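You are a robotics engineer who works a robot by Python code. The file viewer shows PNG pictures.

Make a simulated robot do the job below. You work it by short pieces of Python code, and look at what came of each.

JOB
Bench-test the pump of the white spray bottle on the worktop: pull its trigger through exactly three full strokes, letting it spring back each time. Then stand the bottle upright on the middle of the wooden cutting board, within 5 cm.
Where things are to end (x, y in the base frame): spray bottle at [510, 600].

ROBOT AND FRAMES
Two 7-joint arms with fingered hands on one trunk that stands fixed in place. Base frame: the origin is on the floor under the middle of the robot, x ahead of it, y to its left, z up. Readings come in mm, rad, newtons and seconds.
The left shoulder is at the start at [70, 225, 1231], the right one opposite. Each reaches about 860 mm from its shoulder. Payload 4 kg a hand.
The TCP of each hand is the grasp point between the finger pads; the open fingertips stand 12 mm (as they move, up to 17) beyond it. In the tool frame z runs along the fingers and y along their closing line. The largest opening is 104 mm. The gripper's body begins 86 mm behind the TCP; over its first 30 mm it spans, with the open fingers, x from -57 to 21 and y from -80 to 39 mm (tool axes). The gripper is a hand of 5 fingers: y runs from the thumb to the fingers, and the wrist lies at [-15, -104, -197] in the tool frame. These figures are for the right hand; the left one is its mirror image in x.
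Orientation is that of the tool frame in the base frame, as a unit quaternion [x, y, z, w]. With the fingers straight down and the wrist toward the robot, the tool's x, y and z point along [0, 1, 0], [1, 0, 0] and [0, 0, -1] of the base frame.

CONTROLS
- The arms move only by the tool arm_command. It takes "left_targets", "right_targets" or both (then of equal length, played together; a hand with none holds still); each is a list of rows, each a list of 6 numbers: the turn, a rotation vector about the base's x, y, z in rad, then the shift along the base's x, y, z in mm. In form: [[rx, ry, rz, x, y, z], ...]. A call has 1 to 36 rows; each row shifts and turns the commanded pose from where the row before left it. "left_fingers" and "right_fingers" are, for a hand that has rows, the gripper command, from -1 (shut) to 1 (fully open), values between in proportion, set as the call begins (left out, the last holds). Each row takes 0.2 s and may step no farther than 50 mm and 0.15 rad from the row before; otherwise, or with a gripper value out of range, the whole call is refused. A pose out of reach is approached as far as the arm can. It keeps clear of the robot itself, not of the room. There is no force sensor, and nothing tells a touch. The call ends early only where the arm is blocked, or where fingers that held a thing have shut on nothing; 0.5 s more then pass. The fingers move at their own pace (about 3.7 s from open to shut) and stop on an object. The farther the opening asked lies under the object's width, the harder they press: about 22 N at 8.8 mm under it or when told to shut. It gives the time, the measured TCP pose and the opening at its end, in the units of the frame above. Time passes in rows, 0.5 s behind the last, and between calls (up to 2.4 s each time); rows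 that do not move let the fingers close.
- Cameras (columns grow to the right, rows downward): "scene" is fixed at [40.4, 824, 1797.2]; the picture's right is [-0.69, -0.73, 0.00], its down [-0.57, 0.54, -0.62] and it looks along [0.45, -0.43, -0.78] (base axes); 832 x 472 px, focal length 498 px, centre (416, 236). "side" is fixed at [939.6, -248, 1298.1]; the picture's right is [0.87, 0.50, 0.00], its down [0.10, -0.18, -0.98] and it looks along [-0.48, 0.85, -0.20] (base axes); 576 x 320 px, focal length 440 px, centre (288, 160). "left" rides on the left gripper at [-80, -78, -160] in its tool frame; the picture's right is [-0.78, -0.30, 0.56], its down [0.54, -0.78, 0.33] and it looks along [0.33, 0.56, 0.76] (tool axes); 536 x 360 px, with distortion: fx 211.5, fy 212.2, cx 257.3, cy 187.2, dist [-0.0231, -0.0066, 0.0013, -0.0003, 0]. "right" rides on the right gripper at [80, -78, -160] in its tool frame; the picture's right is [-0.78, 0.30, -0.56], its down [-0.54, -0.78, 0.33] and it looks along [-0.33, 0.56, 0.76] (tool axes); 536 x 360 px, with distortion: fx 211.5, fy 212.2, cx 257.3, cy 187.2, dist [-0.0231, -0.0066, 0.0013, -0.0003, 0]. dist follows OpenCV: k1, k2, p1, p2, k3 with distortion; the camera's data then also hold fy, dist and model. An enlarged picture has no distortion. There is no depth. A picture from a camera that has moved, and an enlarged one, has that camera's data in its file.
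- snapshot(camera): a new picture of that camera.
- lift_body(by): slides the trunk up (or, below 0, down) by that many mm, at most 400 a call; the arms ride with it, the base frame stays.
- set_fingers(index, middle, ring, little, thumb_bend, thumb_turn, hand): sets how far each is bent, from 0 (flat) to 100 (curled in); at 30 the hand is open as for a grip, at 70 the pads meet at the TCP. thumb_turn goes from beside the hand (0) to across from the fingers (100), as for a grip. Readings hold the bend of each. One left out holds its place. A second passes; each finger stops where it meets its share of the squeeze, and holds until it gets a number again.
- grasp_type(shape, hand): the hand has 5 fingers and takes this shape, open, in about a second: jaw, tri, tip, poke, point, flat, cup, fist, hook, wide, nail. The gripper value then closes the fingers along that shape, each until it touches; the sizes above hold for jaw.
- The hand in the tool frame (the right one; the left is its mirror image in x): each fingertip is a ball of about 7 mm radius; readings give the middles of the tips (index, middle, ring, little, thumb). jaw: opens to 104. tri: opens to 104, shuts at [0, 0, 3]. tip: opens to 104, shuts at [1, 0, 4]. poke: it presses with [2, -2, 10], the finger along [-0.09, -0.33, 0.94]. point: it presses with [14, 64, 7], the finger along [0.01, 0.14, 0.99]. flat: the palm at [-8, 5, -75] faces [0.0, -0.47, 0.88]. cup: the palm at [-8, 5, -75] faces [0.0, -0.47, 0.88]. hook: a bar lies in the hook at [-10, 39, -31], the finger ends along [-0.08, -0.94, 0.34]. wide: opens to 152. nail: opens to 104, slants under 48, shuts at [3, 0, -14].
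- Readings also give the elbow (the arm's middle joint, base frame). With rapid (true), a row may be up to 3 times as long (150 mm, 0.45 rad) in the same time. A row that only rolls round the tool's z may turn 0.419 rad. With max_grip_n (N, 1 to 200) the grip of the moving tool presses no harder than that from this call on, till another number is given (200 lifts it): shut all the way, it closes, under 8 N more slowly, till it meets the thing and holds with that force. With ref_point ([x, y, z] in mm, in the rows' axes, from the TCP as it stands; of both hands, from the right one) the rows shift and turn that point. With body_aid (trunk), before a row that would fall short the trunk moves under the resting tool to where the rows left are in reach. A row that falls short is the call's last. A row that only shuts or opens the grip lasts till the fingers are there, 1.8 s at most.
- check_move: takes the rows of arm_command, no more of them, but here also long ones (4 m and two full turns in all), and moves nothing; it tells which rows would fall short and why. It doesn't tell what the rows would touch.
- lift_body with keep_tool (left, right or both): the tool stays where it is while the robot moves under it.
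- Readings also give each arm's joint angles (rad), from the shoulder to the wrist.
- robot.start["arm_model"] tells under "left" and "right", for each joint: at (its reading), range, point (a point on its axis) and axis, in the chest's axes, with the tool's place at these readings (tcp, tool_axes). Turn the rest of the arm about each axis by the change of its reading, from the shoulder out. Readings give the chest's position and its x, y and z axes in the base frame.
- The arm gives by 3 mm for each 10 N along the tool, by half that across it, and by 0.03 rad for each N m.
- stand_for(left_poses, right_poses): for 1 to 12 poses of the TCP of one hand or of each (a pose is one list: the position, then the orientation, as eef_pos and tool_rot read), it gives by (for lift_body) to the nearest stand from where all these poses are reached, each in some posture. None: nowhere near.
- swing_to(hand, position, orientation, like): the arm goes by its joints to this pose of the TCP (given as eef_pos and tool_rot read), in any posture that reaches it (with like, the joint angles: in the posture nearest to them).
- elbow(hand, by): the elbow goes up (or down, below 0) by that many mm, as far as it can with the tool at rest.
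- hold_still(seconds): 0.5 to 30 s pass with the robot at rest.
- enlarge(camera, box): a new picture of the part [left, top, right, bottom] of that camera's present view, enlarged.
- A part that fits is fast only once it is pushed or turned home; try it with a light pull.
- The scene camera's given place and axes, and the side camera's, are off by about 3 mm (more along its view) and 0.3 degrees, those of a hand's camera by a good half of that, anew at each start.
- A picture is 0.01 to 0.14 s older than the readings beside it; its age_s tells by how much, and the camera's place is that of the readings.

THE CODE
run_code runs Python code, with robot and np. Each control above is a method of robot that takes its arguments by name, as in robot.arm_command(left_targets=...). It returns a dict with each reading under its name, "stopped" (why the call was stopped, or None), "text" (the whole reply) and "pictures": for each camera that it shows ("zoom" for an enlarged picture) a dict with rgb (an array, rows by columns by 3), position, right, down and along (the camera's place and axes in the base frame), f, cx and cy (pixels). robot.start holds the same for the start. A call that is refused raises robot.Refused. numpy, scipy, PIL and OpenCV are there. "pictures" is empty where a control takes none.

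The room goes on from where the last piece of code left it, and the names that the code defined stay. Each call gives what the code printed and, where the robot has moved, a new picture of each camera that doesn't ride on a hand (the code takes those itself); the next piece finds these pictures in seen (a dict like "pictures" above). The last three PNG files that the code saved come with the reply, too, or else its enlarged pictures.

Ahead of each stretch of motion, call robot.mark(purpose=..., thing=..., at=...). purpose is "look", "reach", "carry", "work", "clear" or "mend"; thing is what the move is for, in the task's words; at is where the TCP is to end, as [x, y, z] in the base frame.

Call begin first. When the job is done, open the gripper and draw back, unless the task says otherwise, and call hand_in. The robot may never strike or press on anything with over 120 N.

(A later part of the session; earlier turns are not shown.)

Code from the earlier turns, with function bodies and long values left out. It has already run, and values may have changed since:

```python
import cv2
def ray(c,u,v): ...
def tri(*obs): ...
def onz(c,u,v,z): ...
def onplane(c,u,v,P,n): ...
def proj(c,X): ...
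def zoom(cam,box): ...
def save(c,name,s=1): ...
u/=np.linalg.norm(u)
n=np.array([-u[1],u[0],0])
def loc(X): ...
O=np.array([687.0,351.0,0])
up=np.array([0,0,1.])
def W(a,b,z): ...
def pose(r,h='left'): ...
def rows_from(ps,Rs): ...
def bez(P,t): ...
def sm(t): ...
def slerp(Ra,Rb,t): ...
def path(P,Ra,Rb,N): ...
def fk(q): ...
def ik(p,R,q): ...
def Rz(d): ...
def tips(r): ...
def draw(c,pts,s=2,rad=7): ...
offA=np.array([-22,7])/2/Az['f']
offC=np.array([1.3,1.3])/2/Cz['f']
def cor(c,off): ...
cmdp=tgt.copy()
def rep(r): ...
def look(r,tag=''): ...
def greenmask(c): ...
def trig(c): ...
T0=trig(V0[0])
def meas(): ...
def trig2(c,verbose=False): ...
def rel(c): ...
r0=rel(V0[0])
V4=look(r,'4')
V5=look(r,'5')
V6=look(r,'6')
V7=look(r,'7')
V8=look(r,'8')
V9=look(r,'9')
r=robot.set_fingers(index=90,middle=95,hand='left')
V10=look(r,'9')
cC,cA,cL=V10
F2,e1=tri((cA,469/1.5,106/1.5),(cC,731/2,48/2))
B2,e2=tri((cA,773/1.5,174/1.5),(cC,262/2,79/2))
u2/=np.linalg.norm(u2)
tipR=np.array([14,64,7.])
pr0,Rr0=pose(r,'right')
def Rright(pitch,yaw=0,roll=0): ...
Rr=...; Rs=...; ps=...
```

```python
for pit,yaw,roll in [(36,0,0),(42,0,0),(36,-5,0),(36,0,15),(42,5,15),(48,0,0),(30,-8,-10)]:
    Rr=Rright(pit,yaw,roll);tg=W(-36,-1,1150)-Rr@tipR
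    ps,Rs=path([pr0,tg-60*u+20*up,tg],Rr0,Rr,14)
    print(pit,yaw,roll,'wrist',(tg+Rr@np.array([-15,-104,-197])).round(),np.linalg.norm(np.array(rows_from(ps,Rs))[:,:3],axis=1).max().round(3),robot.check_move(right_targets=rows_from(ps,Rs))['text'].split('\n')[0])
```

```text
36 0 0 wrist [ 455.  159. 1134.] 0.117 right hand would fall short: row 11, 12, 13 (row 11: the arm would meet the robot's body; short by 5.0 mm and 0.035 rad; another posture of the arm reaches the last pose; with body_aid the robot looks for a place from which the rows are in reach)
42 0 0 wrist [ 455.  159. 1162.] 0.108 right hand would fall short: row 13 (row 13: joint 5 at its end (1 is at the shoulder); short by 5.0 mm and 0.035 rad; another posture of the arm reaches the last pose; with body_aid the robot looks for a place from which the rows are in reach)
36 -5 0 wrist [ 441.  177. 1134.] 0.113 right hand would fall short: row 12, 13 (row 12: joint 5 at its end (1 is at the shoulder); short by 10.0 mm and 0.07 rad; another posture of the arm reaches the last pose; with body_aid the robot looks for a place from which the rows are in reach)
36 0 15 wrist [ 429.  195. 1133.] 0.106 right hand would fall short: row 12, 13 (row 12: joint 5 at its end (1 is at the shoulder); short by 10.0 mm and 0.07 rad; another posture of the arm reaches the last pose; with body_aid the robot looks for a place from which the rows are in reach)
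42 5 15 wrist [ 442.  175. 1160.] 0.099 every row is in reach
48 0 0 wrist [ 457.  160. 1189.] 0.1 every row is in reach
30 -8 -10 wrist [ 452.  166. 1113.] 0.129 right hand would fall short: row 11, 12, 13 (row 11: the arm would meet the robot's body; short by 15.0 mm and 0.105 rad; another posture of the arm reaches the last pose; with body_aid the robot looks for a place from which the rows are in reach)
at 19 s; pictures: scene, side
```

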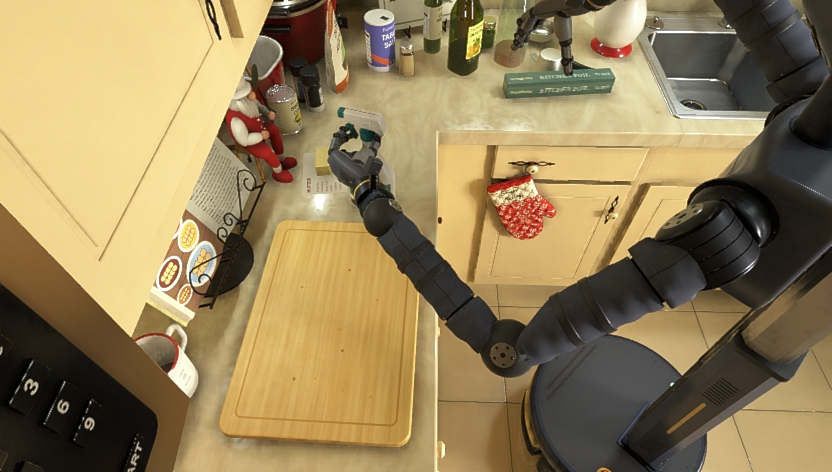

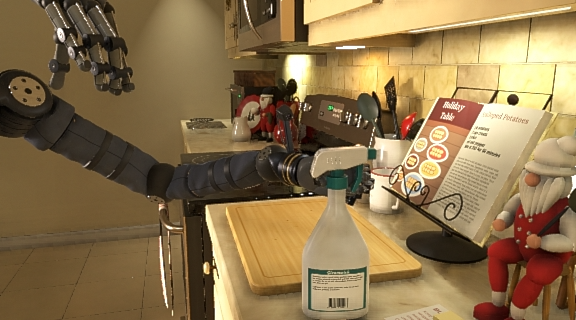

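```python
Rr=Rright(48,0,3)
robot.mark(purpose='reach',thing='back of the spray bottle head, to brace it',at=[float(x) for x in W(-48.3,-0.3,1154)-Rr@np.array([14,63,0.])])
r=robot.grasp_type(shape='point',hand='right')
print(r['right_fingertips'],r['right_bend'])
tipR=np.array(r['right_fingertips'][0]);pr0,Rr0=pose(r,'right')
tg=W(-60,-0.3,1156)-Rr@tipR
ps,Rs=path([pr0,tg-60*u+20*up,tg],Rr0,Rr,13)
rows=rows_from(ps,Rs)
t=robot.check_move(right_targets=rows+[[0,0,0,*map(float,22*u-4*up)]])['text'];print(t)
if t.startswith('every'):
    r=robot.arm_command(right_targets=rows);cmdr=tg.copy()
def rtips(r):
    p,R=pose(r,'right');return np.array(r['right_fingertips'])@R.T+p
def look(r,tag=''):
    Cz=cor(zoom('side',[305,141,395,201]),offC);Az=cor(zoom('scene',[325,97,400,172]),offA)
    P=np.vstack([tips(r)[[0,1,4]],rtips(r)[:1]])
    save(draw(Cz,P),'c'+tag+'.png');save(draw(Az,P,1.5),'a'+tag+'.png')
    try: print('TRIG',trig(Cz)-T0,rel(Cz)-r0)
    except Exception as e: print('no measure',e)
    return Cz,Az
rep(r);print(loc(rtips(r)),r['right_joint angles']);V11=look(r)
```

```text
[[13.4, 62.6, 0.4], [-10.5, -8.8, -52.1], [-25.2, -9.7, -60.1], [-38.2, -11.5, -62.3], [17.6, 32.5, -27.0]] [28.0, 97.0, 98.0, 97.0, 99.0, 63.0]
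every row is in reach
right fingertips at the last pose, as now bent (base frame): [[655.0, 329.0, 1153.0], [593.0, 263.0, 1143.0], [595.0, 246.0, 1147.0], [599.0, 235.0, 1148.0], [619.0, 312.0, 1152.0]]
t 24.2 stopped None w 49.0 bend [55.0, 61.0, 95.0, 96.0, 45.0, 100.0]
tcp [  15.042    2.296 1130.9  ] [ 0.     0.006 -0.002]
[[  38.669   -3.77  1138.156]
 [  31.367   -3.485 1118.294]
 [ -24.96    -1.64  1131.892]]
[[-7.4, 23.6, 6.0], [12.5, 16.4, 5.8], [25.1, -7.0, -55.6], [36.1, -8.7, -62.0], [-0.8, -40.0, 4.0]]
[[ -61.965   -0.061 1154.296]
 [-152.33   -20.77  1149.995]
 [-159.253  -36.015 1151.415]
 [-163.023  -48.169 1153.013]
 [-103.288    5.172 1153.486]] [1.798, -0.227, -1.967, 1.335, -2.859, 0.869, -1.211]
TRIG [19.944 -0.232 -1.582 -0.247] [ 21.36   19.841  -6.8   -13.891  -0.28 ]
at 24 s; pictures: scene, side, c.png, a.png
```

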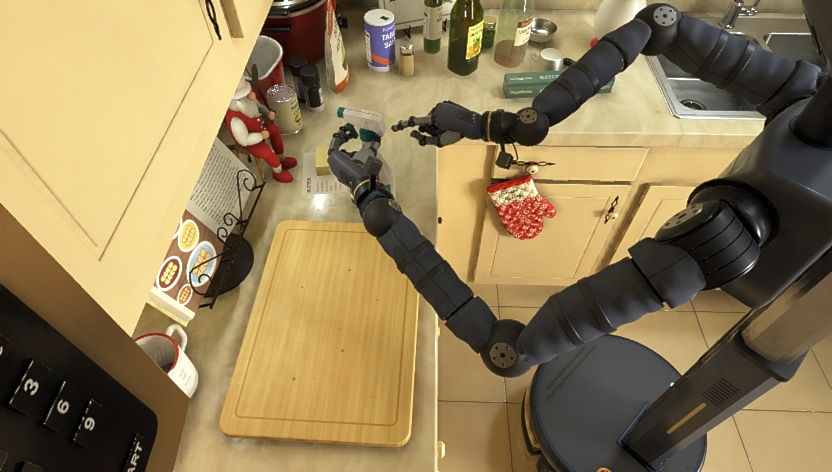

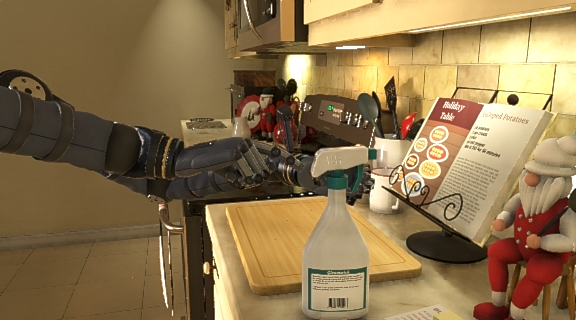

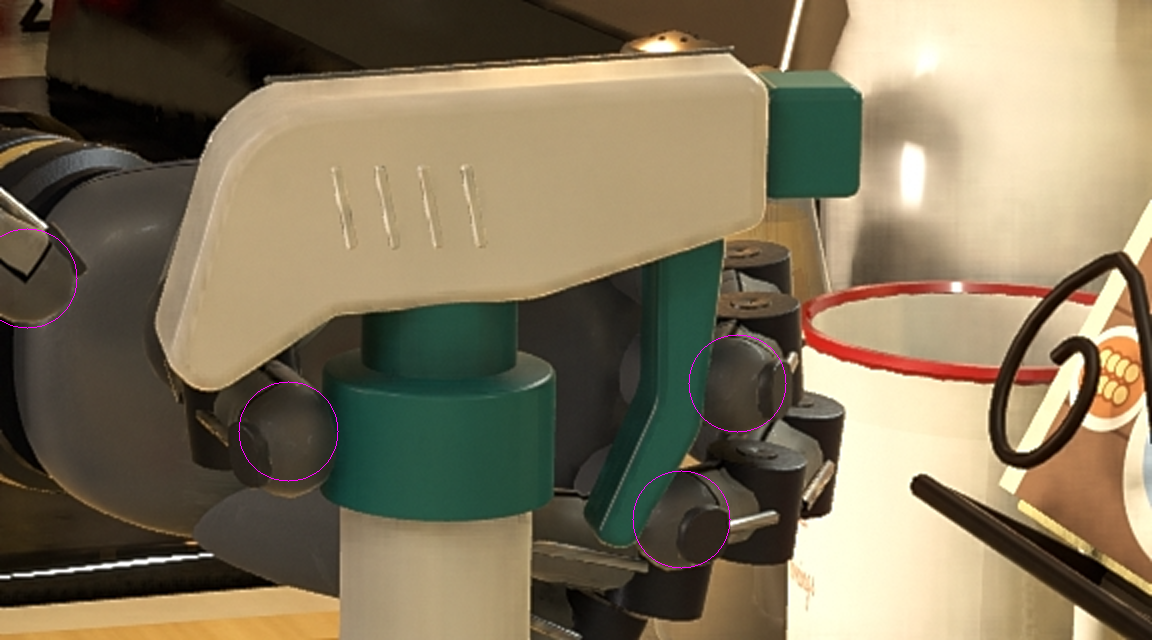

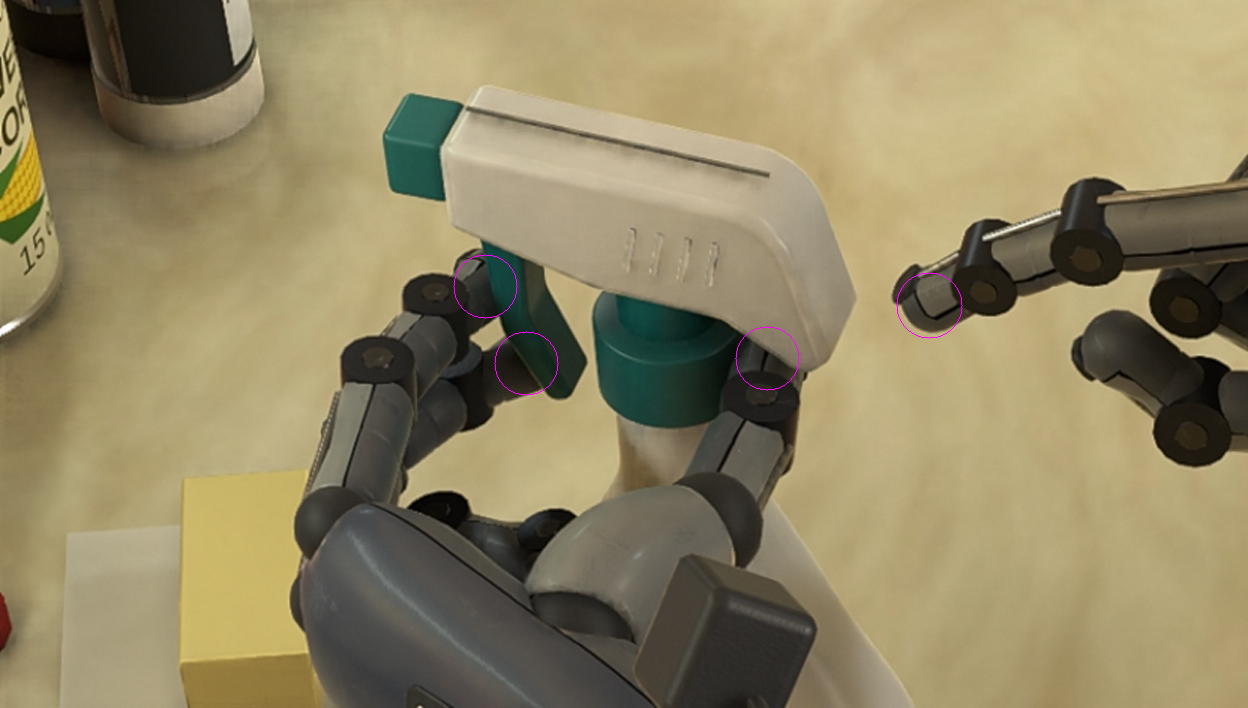

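```python
def d3(a,b,c): return a*u+b*n+c*up
def lin(d,ws): return [[0,0,0,*map(float,d*w)] for w in ws]
robot.mark(purpose='work',thing='trigger of the spray bottle',at=[float(x) for x in cmdr+d3(21,0.3,-1.5)])
r=robot.arm_command(right_targets=lin(d3(21,0.3,-1.5),[.3,.3,.2,.12,.08]));cmdr=cmdr+d3(21,0.3,-1.5)
rep(r);print(loc(rtips(r))[0],r['right_fingertips'][0],r['right_joint angles']);V12=look(r)
```

```text
t 25.5 stopped None w 49.0 bend [54.0, 60.0, 95.0, 96.0, 46.0, 100.0]
tcp [  16.85     3.731 1130.5  ] [0.003 0.008 0.006]
[[  42.928   -3.262 1137.216]
 [  35.023   -2.179 1118.364]
 [ -21.23    -0.09  1130.174]]
[[-6.9, 26.0, 7.1], [12.0, 18.2, 6.1], [25.1, -7.0, -55.6], [36.1, -8.7, -62.0], [0.5, -38.1, 3.6]]
[ -44.004   -0.092 1156.388] [12.9, 61.2, 0.1] [1.751, -0.258, -1.939, 1.227, -2.875, 0.819, -1.26]
TRIG [20.381  0.625  1.664 -0.684] [ 20.348  21.069  -6.927 -13.896  -0.453]
at 26 s; pictures: scene, side, c.png, a.png
```

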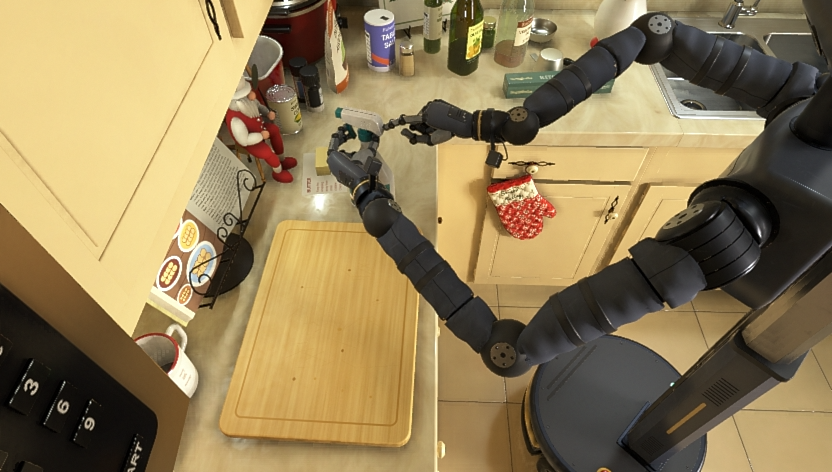

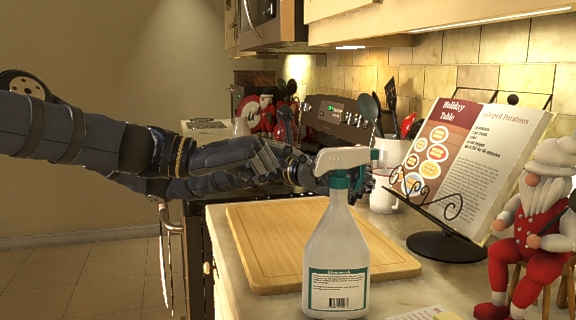

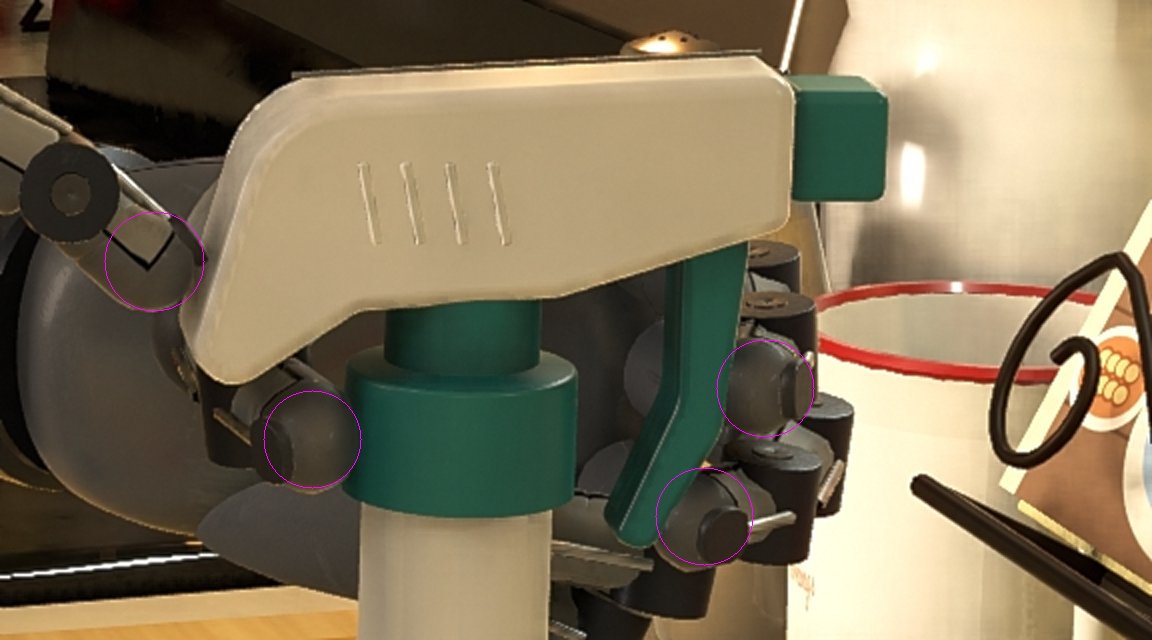

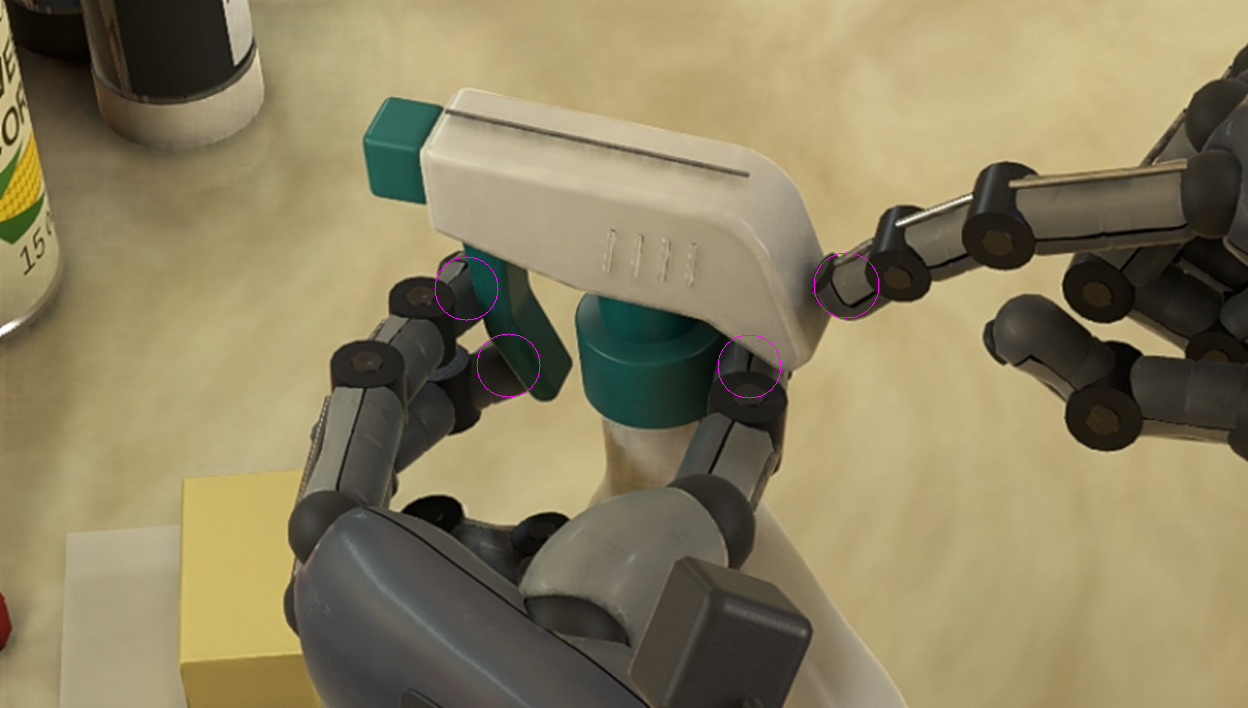

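```python
dl=d3(-5,0,0);dr=d3(3,0,-1)
r=robot.arm_command(left_targets=lin(dl,[.35,.4,.25]),right_targets=lin(dr,[.35,.4,.25]));cmdr=cmdr+dr;cmdp=cmdp+dl
rep(r);print('cmd',loc(cmdp),'right give',loc(pose(r,'right')[0])-loc(cmdr));print(loc(rtips(r))[0],r['right_fingertips'][0]);V13=look(r)
```

```text
t 26.5 stopped None w 49.0 bend [51.0, 57.0, 95.0, 96.0, 52.0, 100.0]
tcp [  15.435    3.598 1131.1  ] [0.003 0.009 0.009]
[[  43.645   -3.903 1137.972]
 [  37.029   -4.396 1117.407]
 [ -19.627   -0.422 1131.576]]
[[-7.1, 28.1, 7.7], [13.5, 21.6, 8.3], [25.1, -7.0, -55.6], [36.1, -8.7, -62.0], [-0.3, -35.1, 3.7]]
cmd [  10.3    3.  1129.6] right give [-3.877  1.695  3.102]
[ -42.387    0.896 1156.553] [12.3, 60.8, 0.2]
TRIG [19.547  1.215  2.622 -1.299] [ 20.017  21.288  -6.623 -13.428  -0.51 ]
at 27 s; pictures: scene, side, c.png, a.png
```

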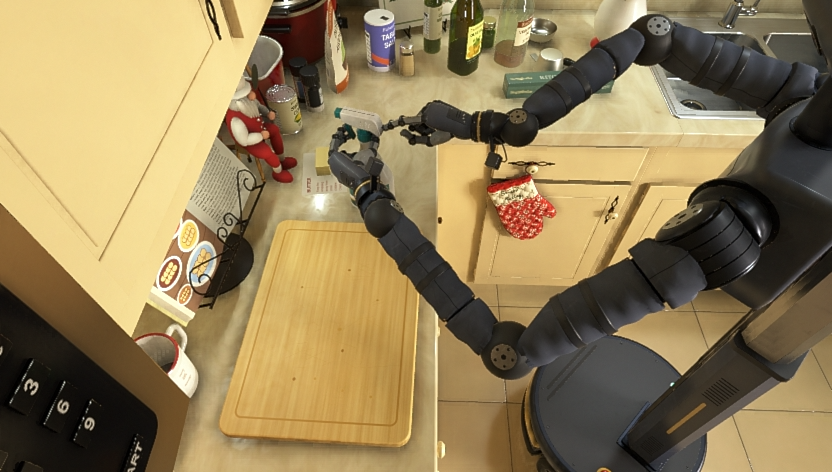

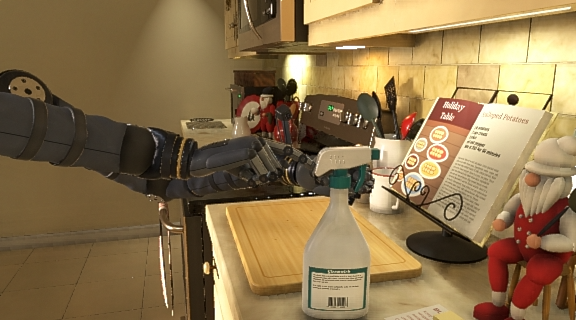

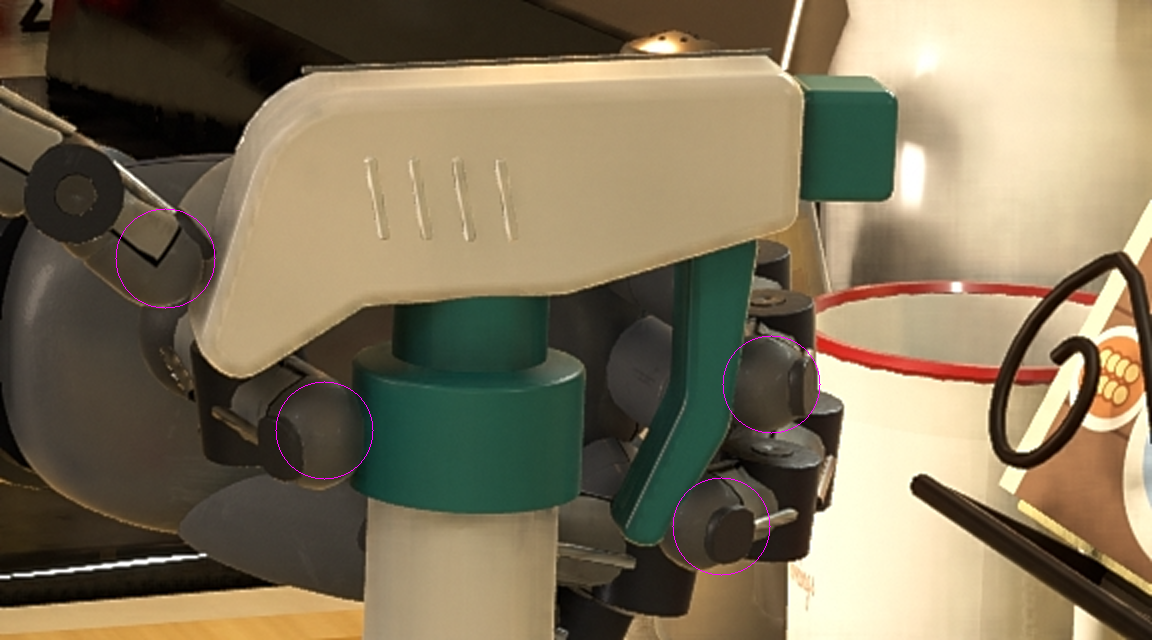

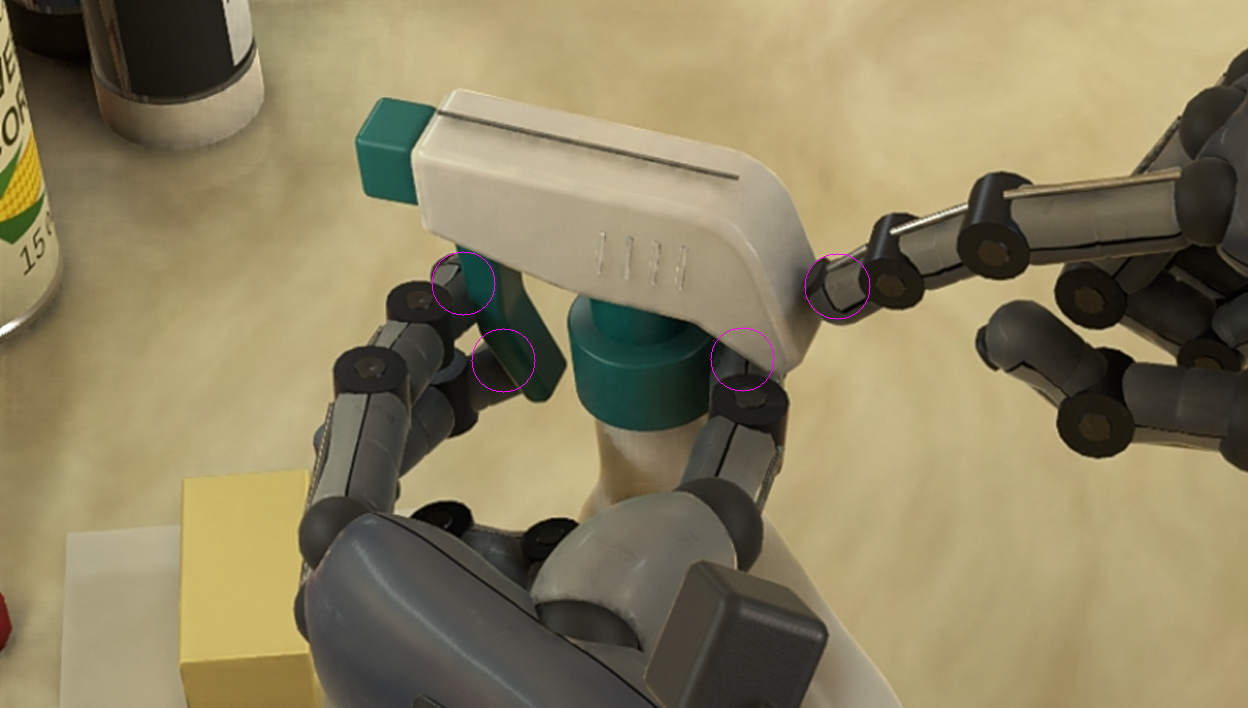

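```python
from scipy import ndimage as ndi
def gimg(c):
    im=np.array(c['rgb']).astype(np.float32)
    return cv2.GaussianBlur(np.clip(((im[...,1]-im[...,0])/(im[...,1]+im[...,0]+10))/0.3,0,1),(0,0),1.2)
def reg(ref,img,box,init):
    # rigid fit of a patch of ref in img
    from scipy.optimize import least_squares
    ys,xs=np.nonzero(box);c=np.array([300,150.]);P=np.c_[xs,ys]-c;v=ref[ys,xs]
    def f(p):
        a=p[2]/100;Q=P@np.array([[np.cos(a),np.sin(a)],[-np.sin(a),np.cos(a)]])+c+p[:2]
        return ndi.map_coordinates(img,[Q[:,1],Q[:,0]],order=1)-v
    p=least_squares(f,init,diff_step=None,x_scale=1,jac='3-point').x
    a=p[2]/100;M=np.eye(3);M[:2,:2]=[[np.cos(a),-np.sin(a)],[np.sin(a),np.cos(a)]];M[:2,2]=c+p[:2]-M[:2,:2]@c
    return M,p
G=gimg(V11[0])
mh=np.zeros(G.shape,bool);mh[145:268,185:284]=1;mh[28:106,378:440]=1
mt=np.zeros(G.shape,bool);mt[145:278,287:330]=1;mt[250:,312:]=0
def cmp(c):
    g=gimg(c);t=trig(c)-trig(V11[0]);init=np.array([t[2]*3.5,t[3]*3.5,0])+.01
    Mh,ph=reg(G,g,mh,init);Mt,pt=reg(cv2.GaussianBlur(G,(0,0),3),cv2.GaussianBlur(g,(0,0),3),mt,ph);Mt,pt=reg(G,g,mt,pt)
    X=np.array([298,258,1.]);D=np.linalg.inv(Mh)@Mt@X-X
    return np.r_[-D[0]/3.5,-D[1]/3.5,np.degrees((pt[2]-ph[2])/100),np.degrees(ph[2]/100)]
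for nm,v in dict(V4=V4,V5=V5,V6=V6,V7=V7,V8=V8,V9=V9,V10=V10,V11=V11,V12=V12,V13=V13,now=[meas()]).items(): print(nm,'tip in (mm), up, dangle, tilt',cmp(v[0]))
save(np.hstack([np.array(v[0]['rgb'])[130:300,255:400] for v in (V9,V11,V12,V13)]),'cmp.png',3)
```

```text
angle, tilt, collar dx, dy [19.729  1.207  2.633 -1.281]
V4 tip in (mm), up, dangle, tilt [-2.078 -0.53  -2.291 -0.505]
V5 tip in (mm), up, dangle, tilt [-1.859 -0.649 -2.087  0.59 ]
V6 tip in (mm), up, dangle, tilt [-0.211 -0.189 -0.196  0.871]
V7 tip in (mm), up, dangle, tilt [-1.273 -0.417 -1.281  0.8  ]
V8 tip in (mm), up, dangle, tilt [-0.649 -0.19  -0.639  0.007]
V9 tip in (mm), up, dangle, tilt [ 0.025 -0.047  0.161 -0.073]
V10 tip in (mm), up, dangle, tilt [ 0.03  -0.031  0.032 -0.069]
V11 tip in (mm), up, dangle, tilt [-0. -0.  0.  0.]
V12 tip in (mm), up, dangle, tilt [ 0.137 -0.216  0.086  0.876]
V13 tip in (mm), up, dangle, tilt [-0.257 -0.168  0.026  1.542]
now tip in (mm), up, dangle, tilt [-0.253 -0.173  0.048  1.538]
at 27 s; pictures: cmp.png
```

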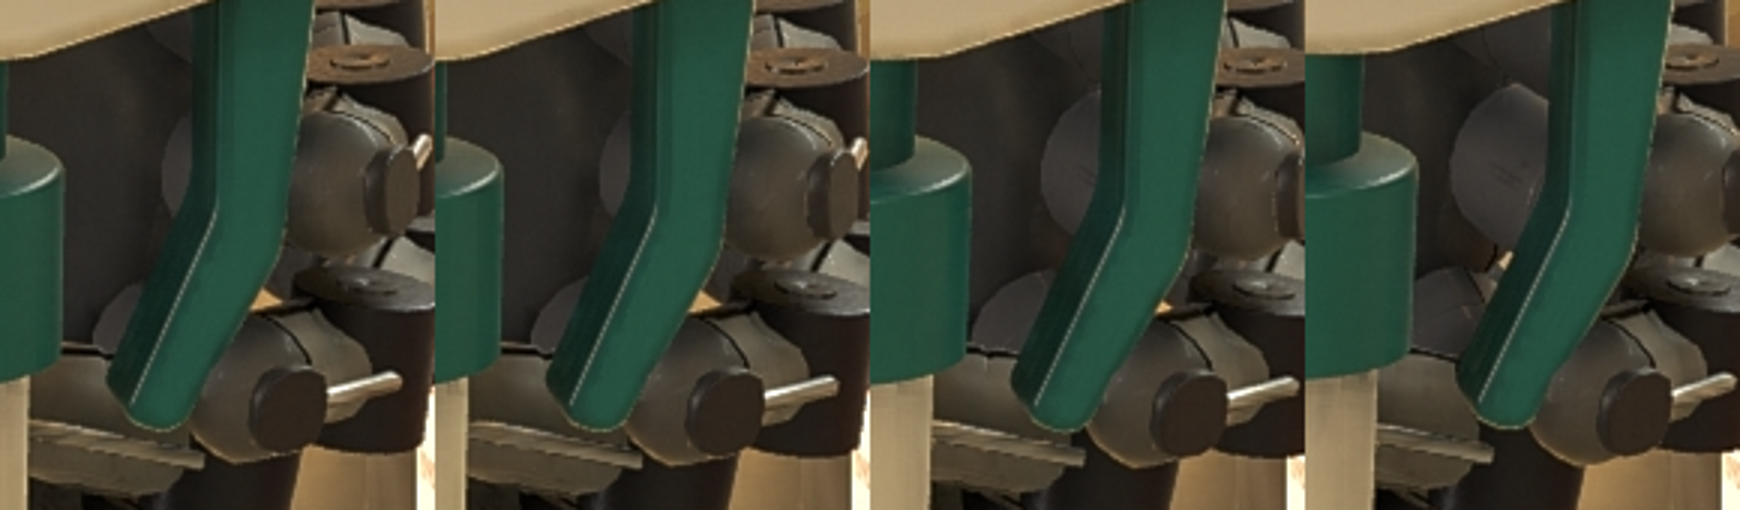

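```python
dl=d3(3,0,0.5);dr=d3(-10.5,-0.5,1)
r=robot.arm_command(left_targets=lin(dl,[.35,.4,.25]),right_targets=lin(dr,[.35,.4,.25]));cmdr=cmdr+dr;cmdp=cmdp+dl
print(cmp(meas()))
r=robot.set_fingers(index=43,middle=43,thumb_bend=43,hand='left')
rep(r);print(loc(rtips(r))[0],r['right_fingertips'][0]);V14=look(r)
```

```text
angle, tilt, collar dx, dy [19.576  0.031 -1.753 -0.661]
[-0.133 -0.053  0.137  0.215]
t 29.5 stopped None w 70.2 bend [43.0, 43.0, 95.0, 96.0, 42.0, 100.0]
tcp [  13.461    2.275 1130.9  ] [ 0.001  0.006 -0.   ]
[[  55.184   -1.77  1137.12 ]
 [  54.415   -1.994 1119.521]
 [ -29.648    0.002 1129.059]]
[[-6.4, 41.7, 4.0], [11.2, 41.0, 4.3], [25.1, -7.0, -55.6], [36.1, -8.7, -62.0], [2.0, -43.1, 2.3]]
[ -48.351   -0.233 1155.81 ] [13.9, 62.7, -0.1]
TRIG [-1.526  0.484 -0.35   0.1  ] [-1.222 -1.257  0.143  0.891  0.043]
at 30 s; pictures: scene, side, c.png, a.png
```

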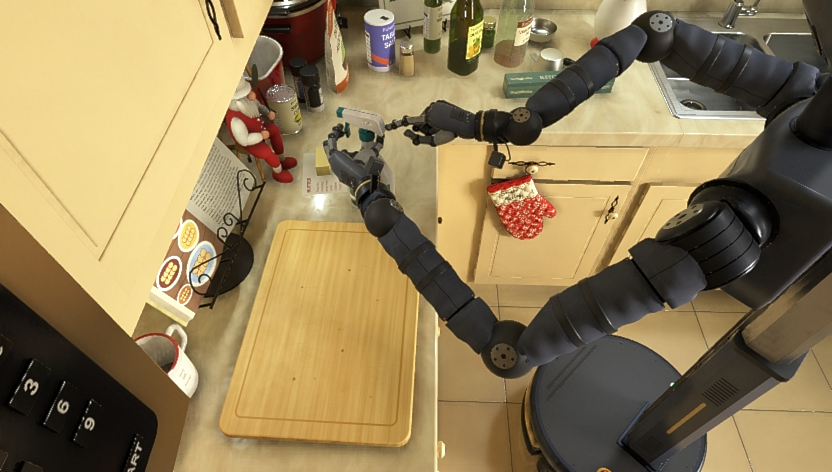

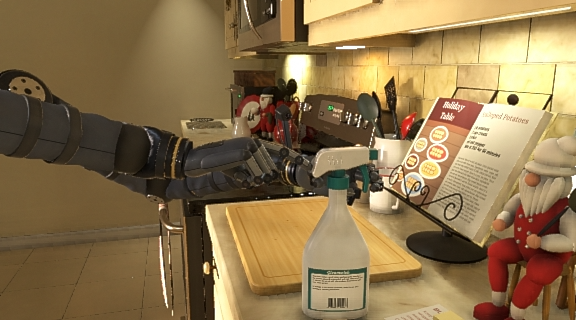

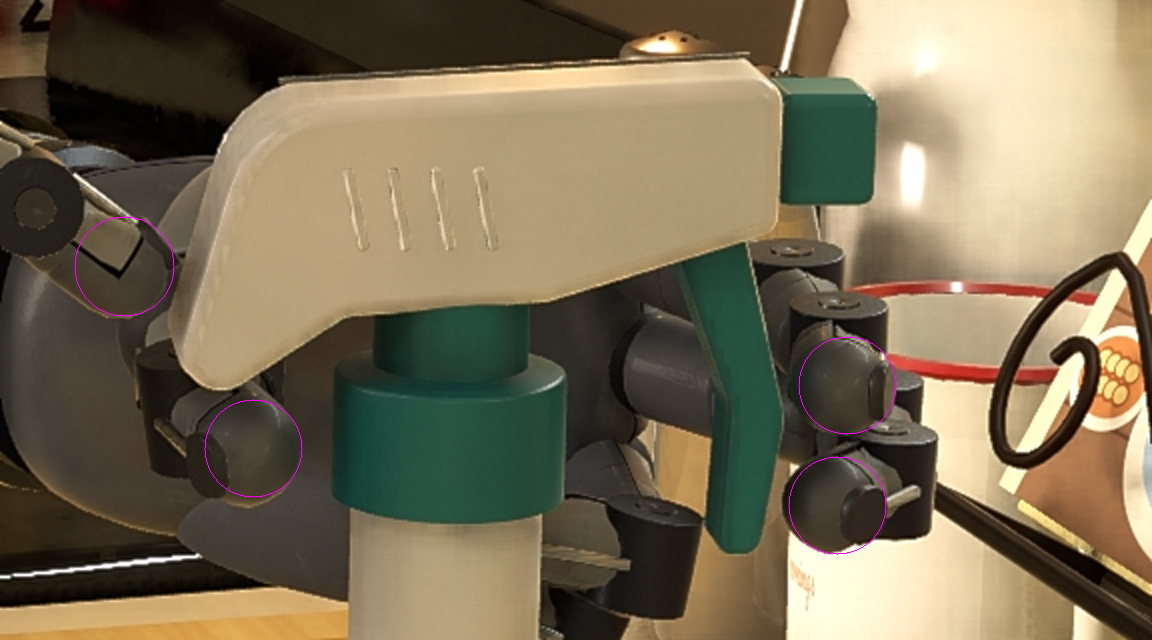

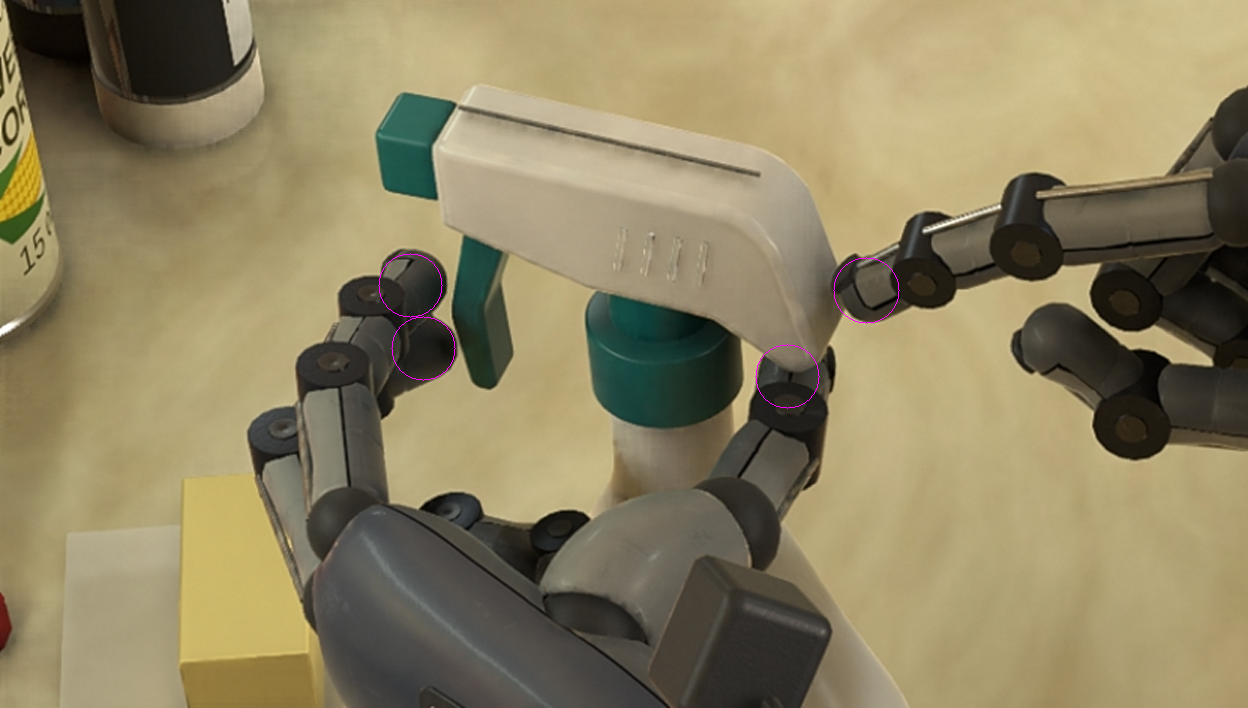

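```python
meas()
r=robot.set_fingers(index=72,middle=80,thumb_bend=68,hand='left')
rep(r);print(loc(rtips(r))[0]);V15=look(r);print('vs stop',cmp(V15[0]));print('vs stop',cmp(meas()))
```

```text
angle, tilt, collar dx, dy [-1.544  0.481 -0.35   0.102]
t 30.8 stopped None w 50.4 bend [44.0, 50.0, 95.0, 96.0, 67.0, 100.0]
tcp [  13.512    1.276 1129.2  ] [-0.003  0.011 -0.002]
[[  52.432   -4.328 1140.235]
 [  46.363   -4.236 1116.803]
 [ -12.399   -4.78  1129.276]]
[[-11.5, 38.8, 5.5], [12.0, 33.0, 5.5], [25.1, -7.0, -55.6], [36.1, -8.7, -62.0], [0.2, -25.9, 6.1]]
[ -48.046   -0.318 1155.71 ]
TRIG [17.94   0.133 10.36   0.451] [ 18.312  16.207  -6.256 -11.943   0.055]
vs stop [-1.671 -0.529 -2.671  0.486]
angle, tilt, collar dx, dy [17.994  0.131 10.368  0.441]
vs stop [-1.662 -0.537 -2.648  0.484]
at 31 s; pictures: scene, side, c.png, a.png
```

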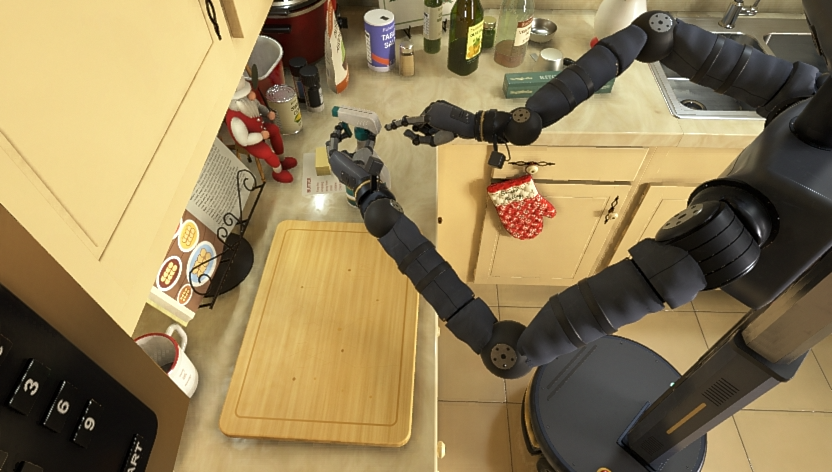

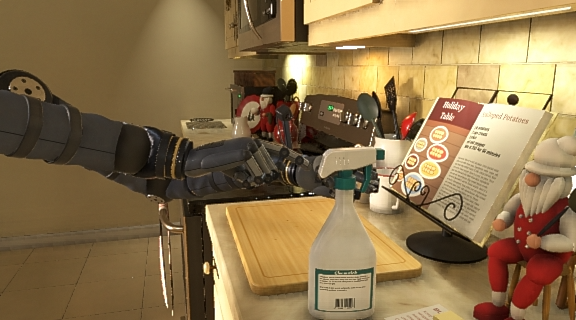

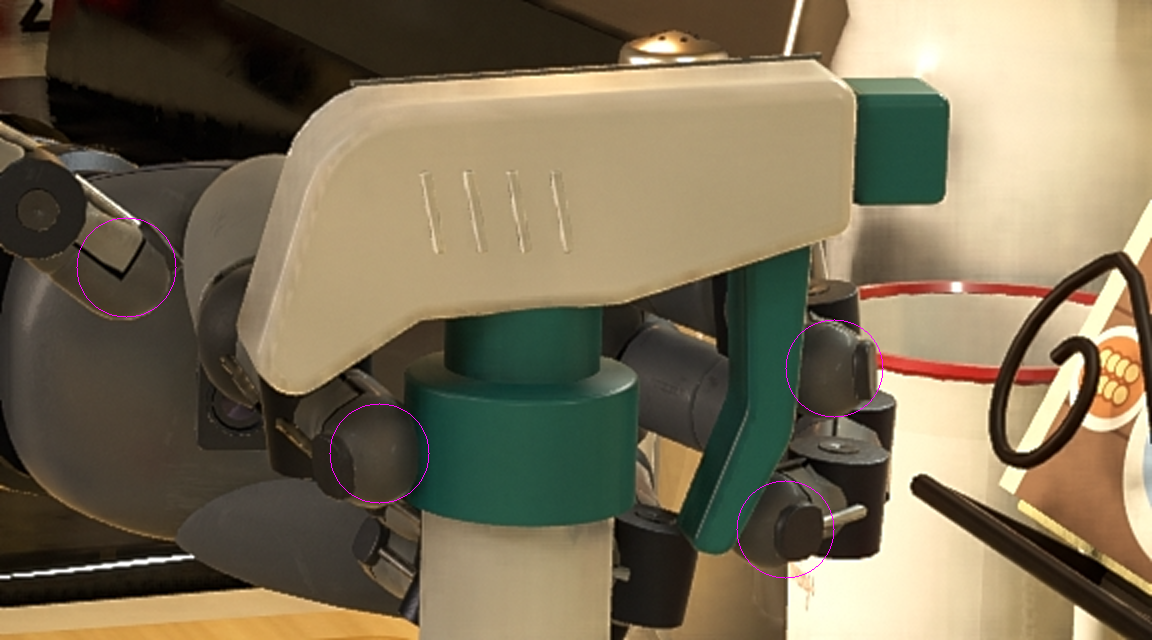

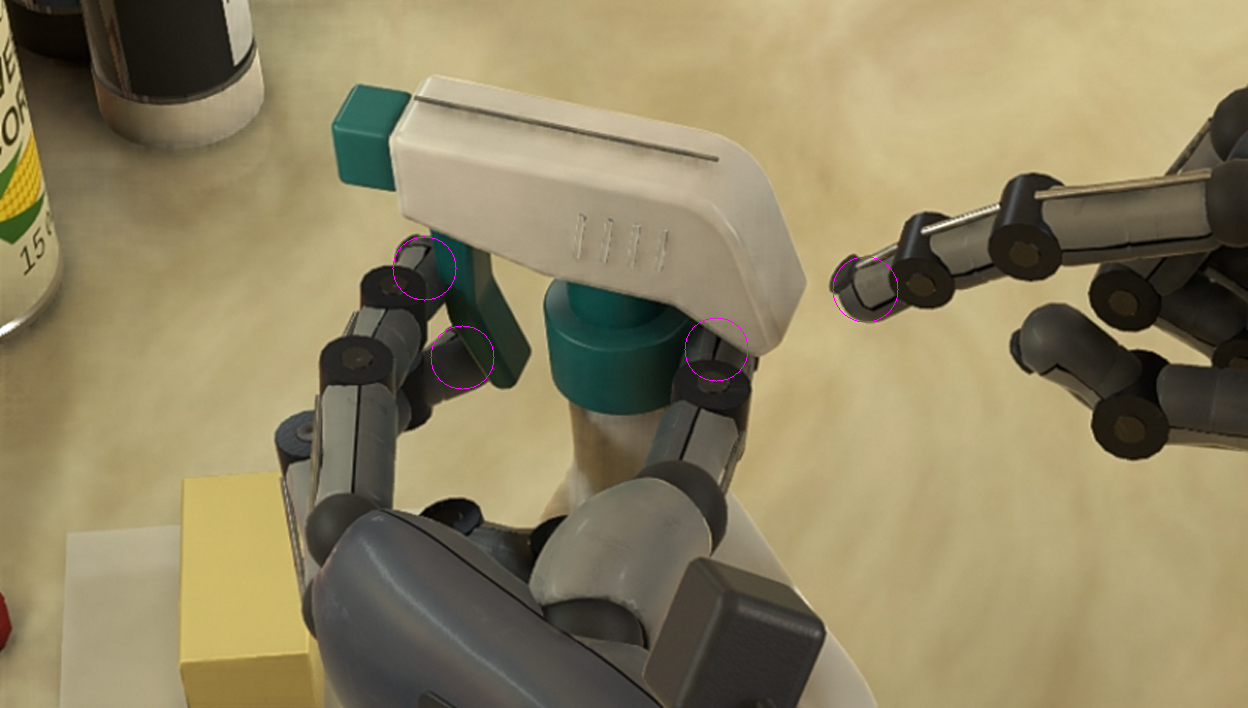

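```python
r=robot.set_fingers(index=80,middle=90,hand='left')
rep(r);V16=look(r);print('vs stop',cmp(V16[0]));print('vs stop',cmp(meas()))
```

```text
t 31.6 stopped None w 49.2 bend [43.0, 49.0, 95.0, 96.0, 68.0, 100.0]
tcp [  11.658    2.282 1132.   ] [-0.002  0.011 -0.   ]
[[  51.414   -4.059 1137.567]
 [  44.72    -3.577 1118.537]
 [ -11.472   -3.696 1129.412]]
[[-6.0, 39.7, 6.3], [13.1, 33.2, 5.9], [25.1, -7.0, -55.6], [36.1, -8.7, -62.0], [2.8, -23.1, 6.0]]
TRIG [20.443  0.414 11.446  0.292] [ 21.043  19.724  -6.666 -13.523   0.129]
vs stop [ 0.125 -0.043 -0.123  0.836]
angle, tilt, collar dx, dy [20.396  0.432 11.45   0.277]
vs stop [ 0.129 -0.036 -0.097  0.835]
at 32 s; pictures: scene, side, c.png, a.png
```

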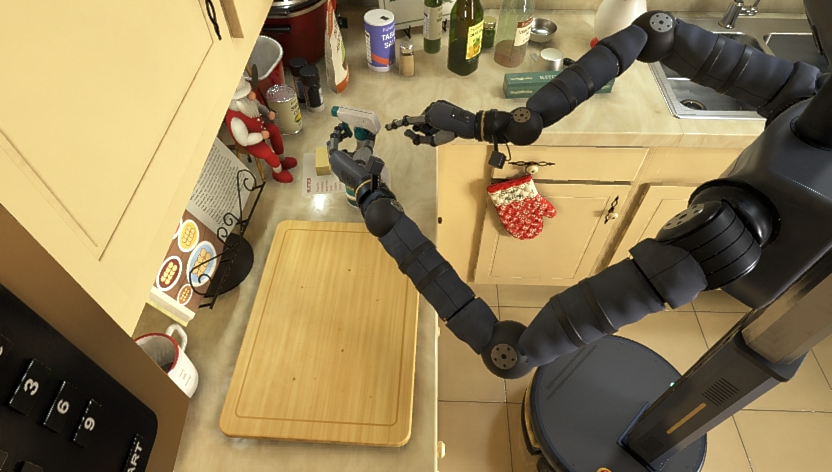

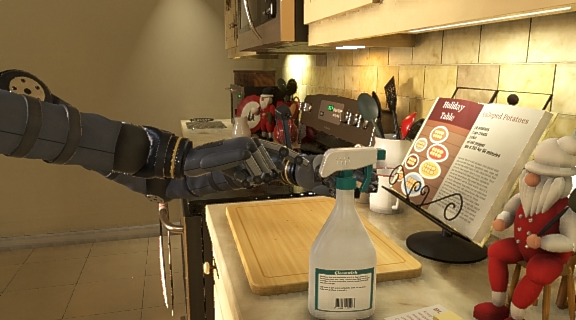

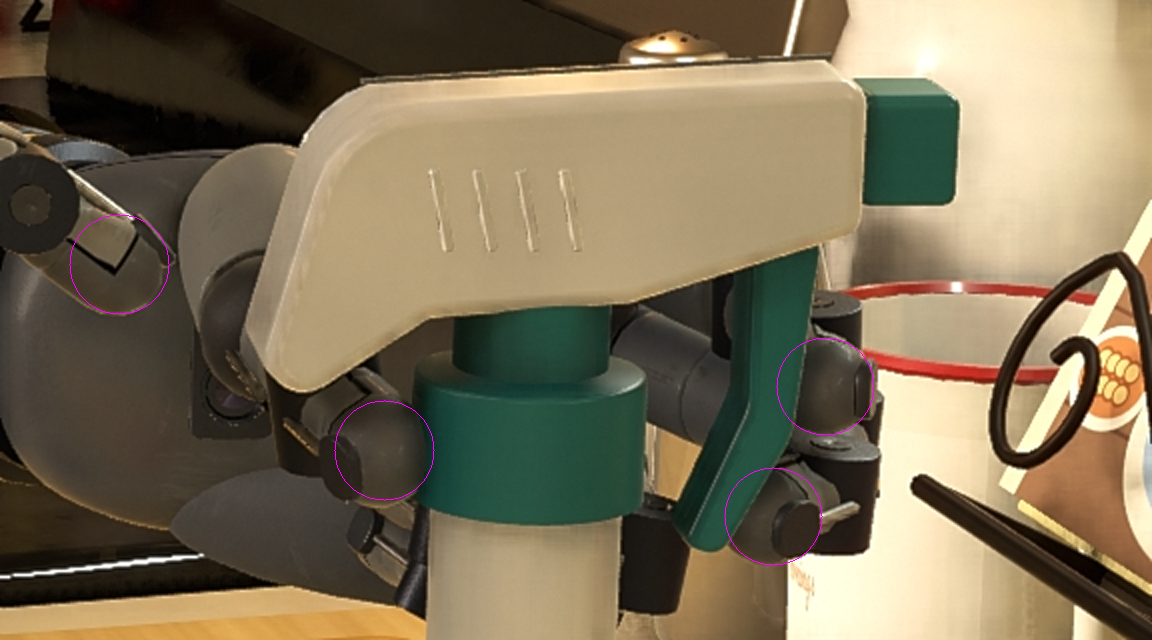

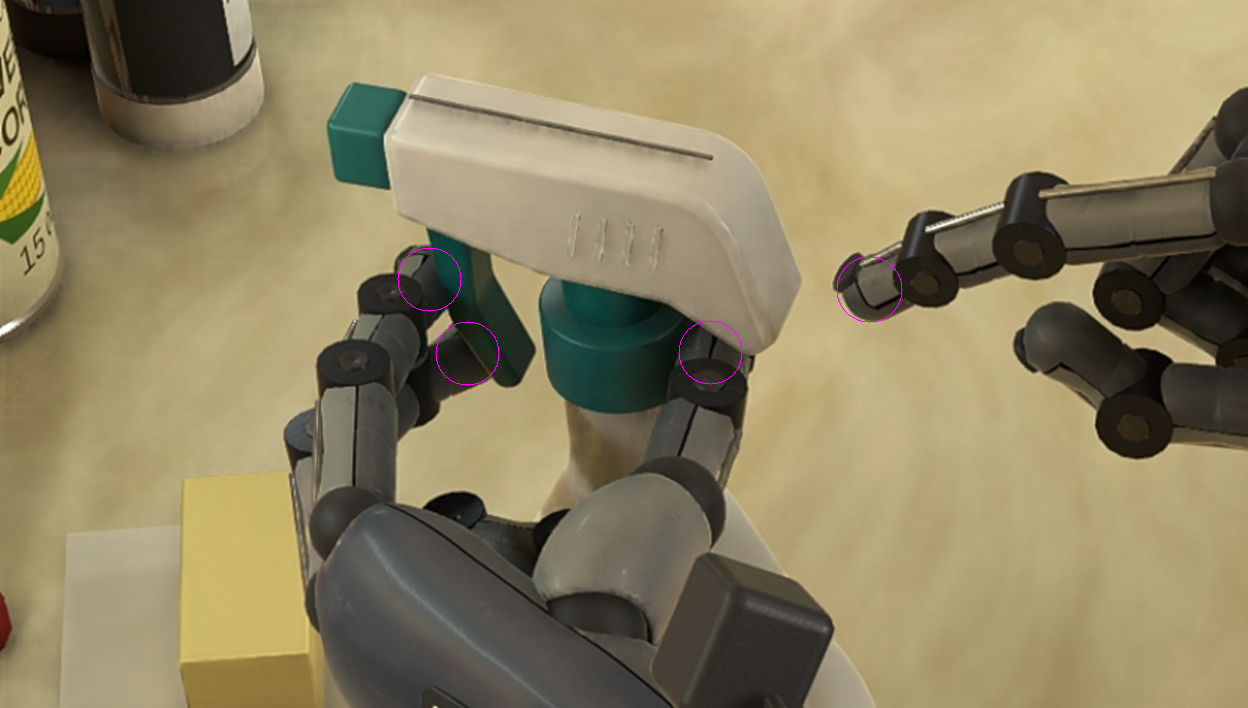

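```python
r=robot.set_fingers(index=33,middle=33,thumb_bend=54,hand='left')
rep(r);V17=look(r);meas()
```

```text
t 32.9 stopped None w 78.5 bend [34.0, 33.0, 95.0, 96.0, 38.0, 100.0]
tcp [  12.545    2.168 1131.   ] [ 0.001  0.008 -0.002]
[[  64.28    -3.093 1138.873]
 [  66.249   -4.19  1116.856]
 [ -28.017   -1.492 1121.918]]
[[-8.2, 51.7, 5.1], [13.8, 53.8, 6.3], [25.1, -7.0, -55.6], [36.1, -8.7, -62.0], [9.3, -40.5, 3.8]]
TRIG [-1.238  0.59   9.301  0.572] [ 1.157 -2.264  0.424  0.967  0.53 ]
angle, tilt, collar dx, dy [-1.26   0.591  9.297  0.576]
at 33 s; pictures: scene, side, c.png, a.png
```

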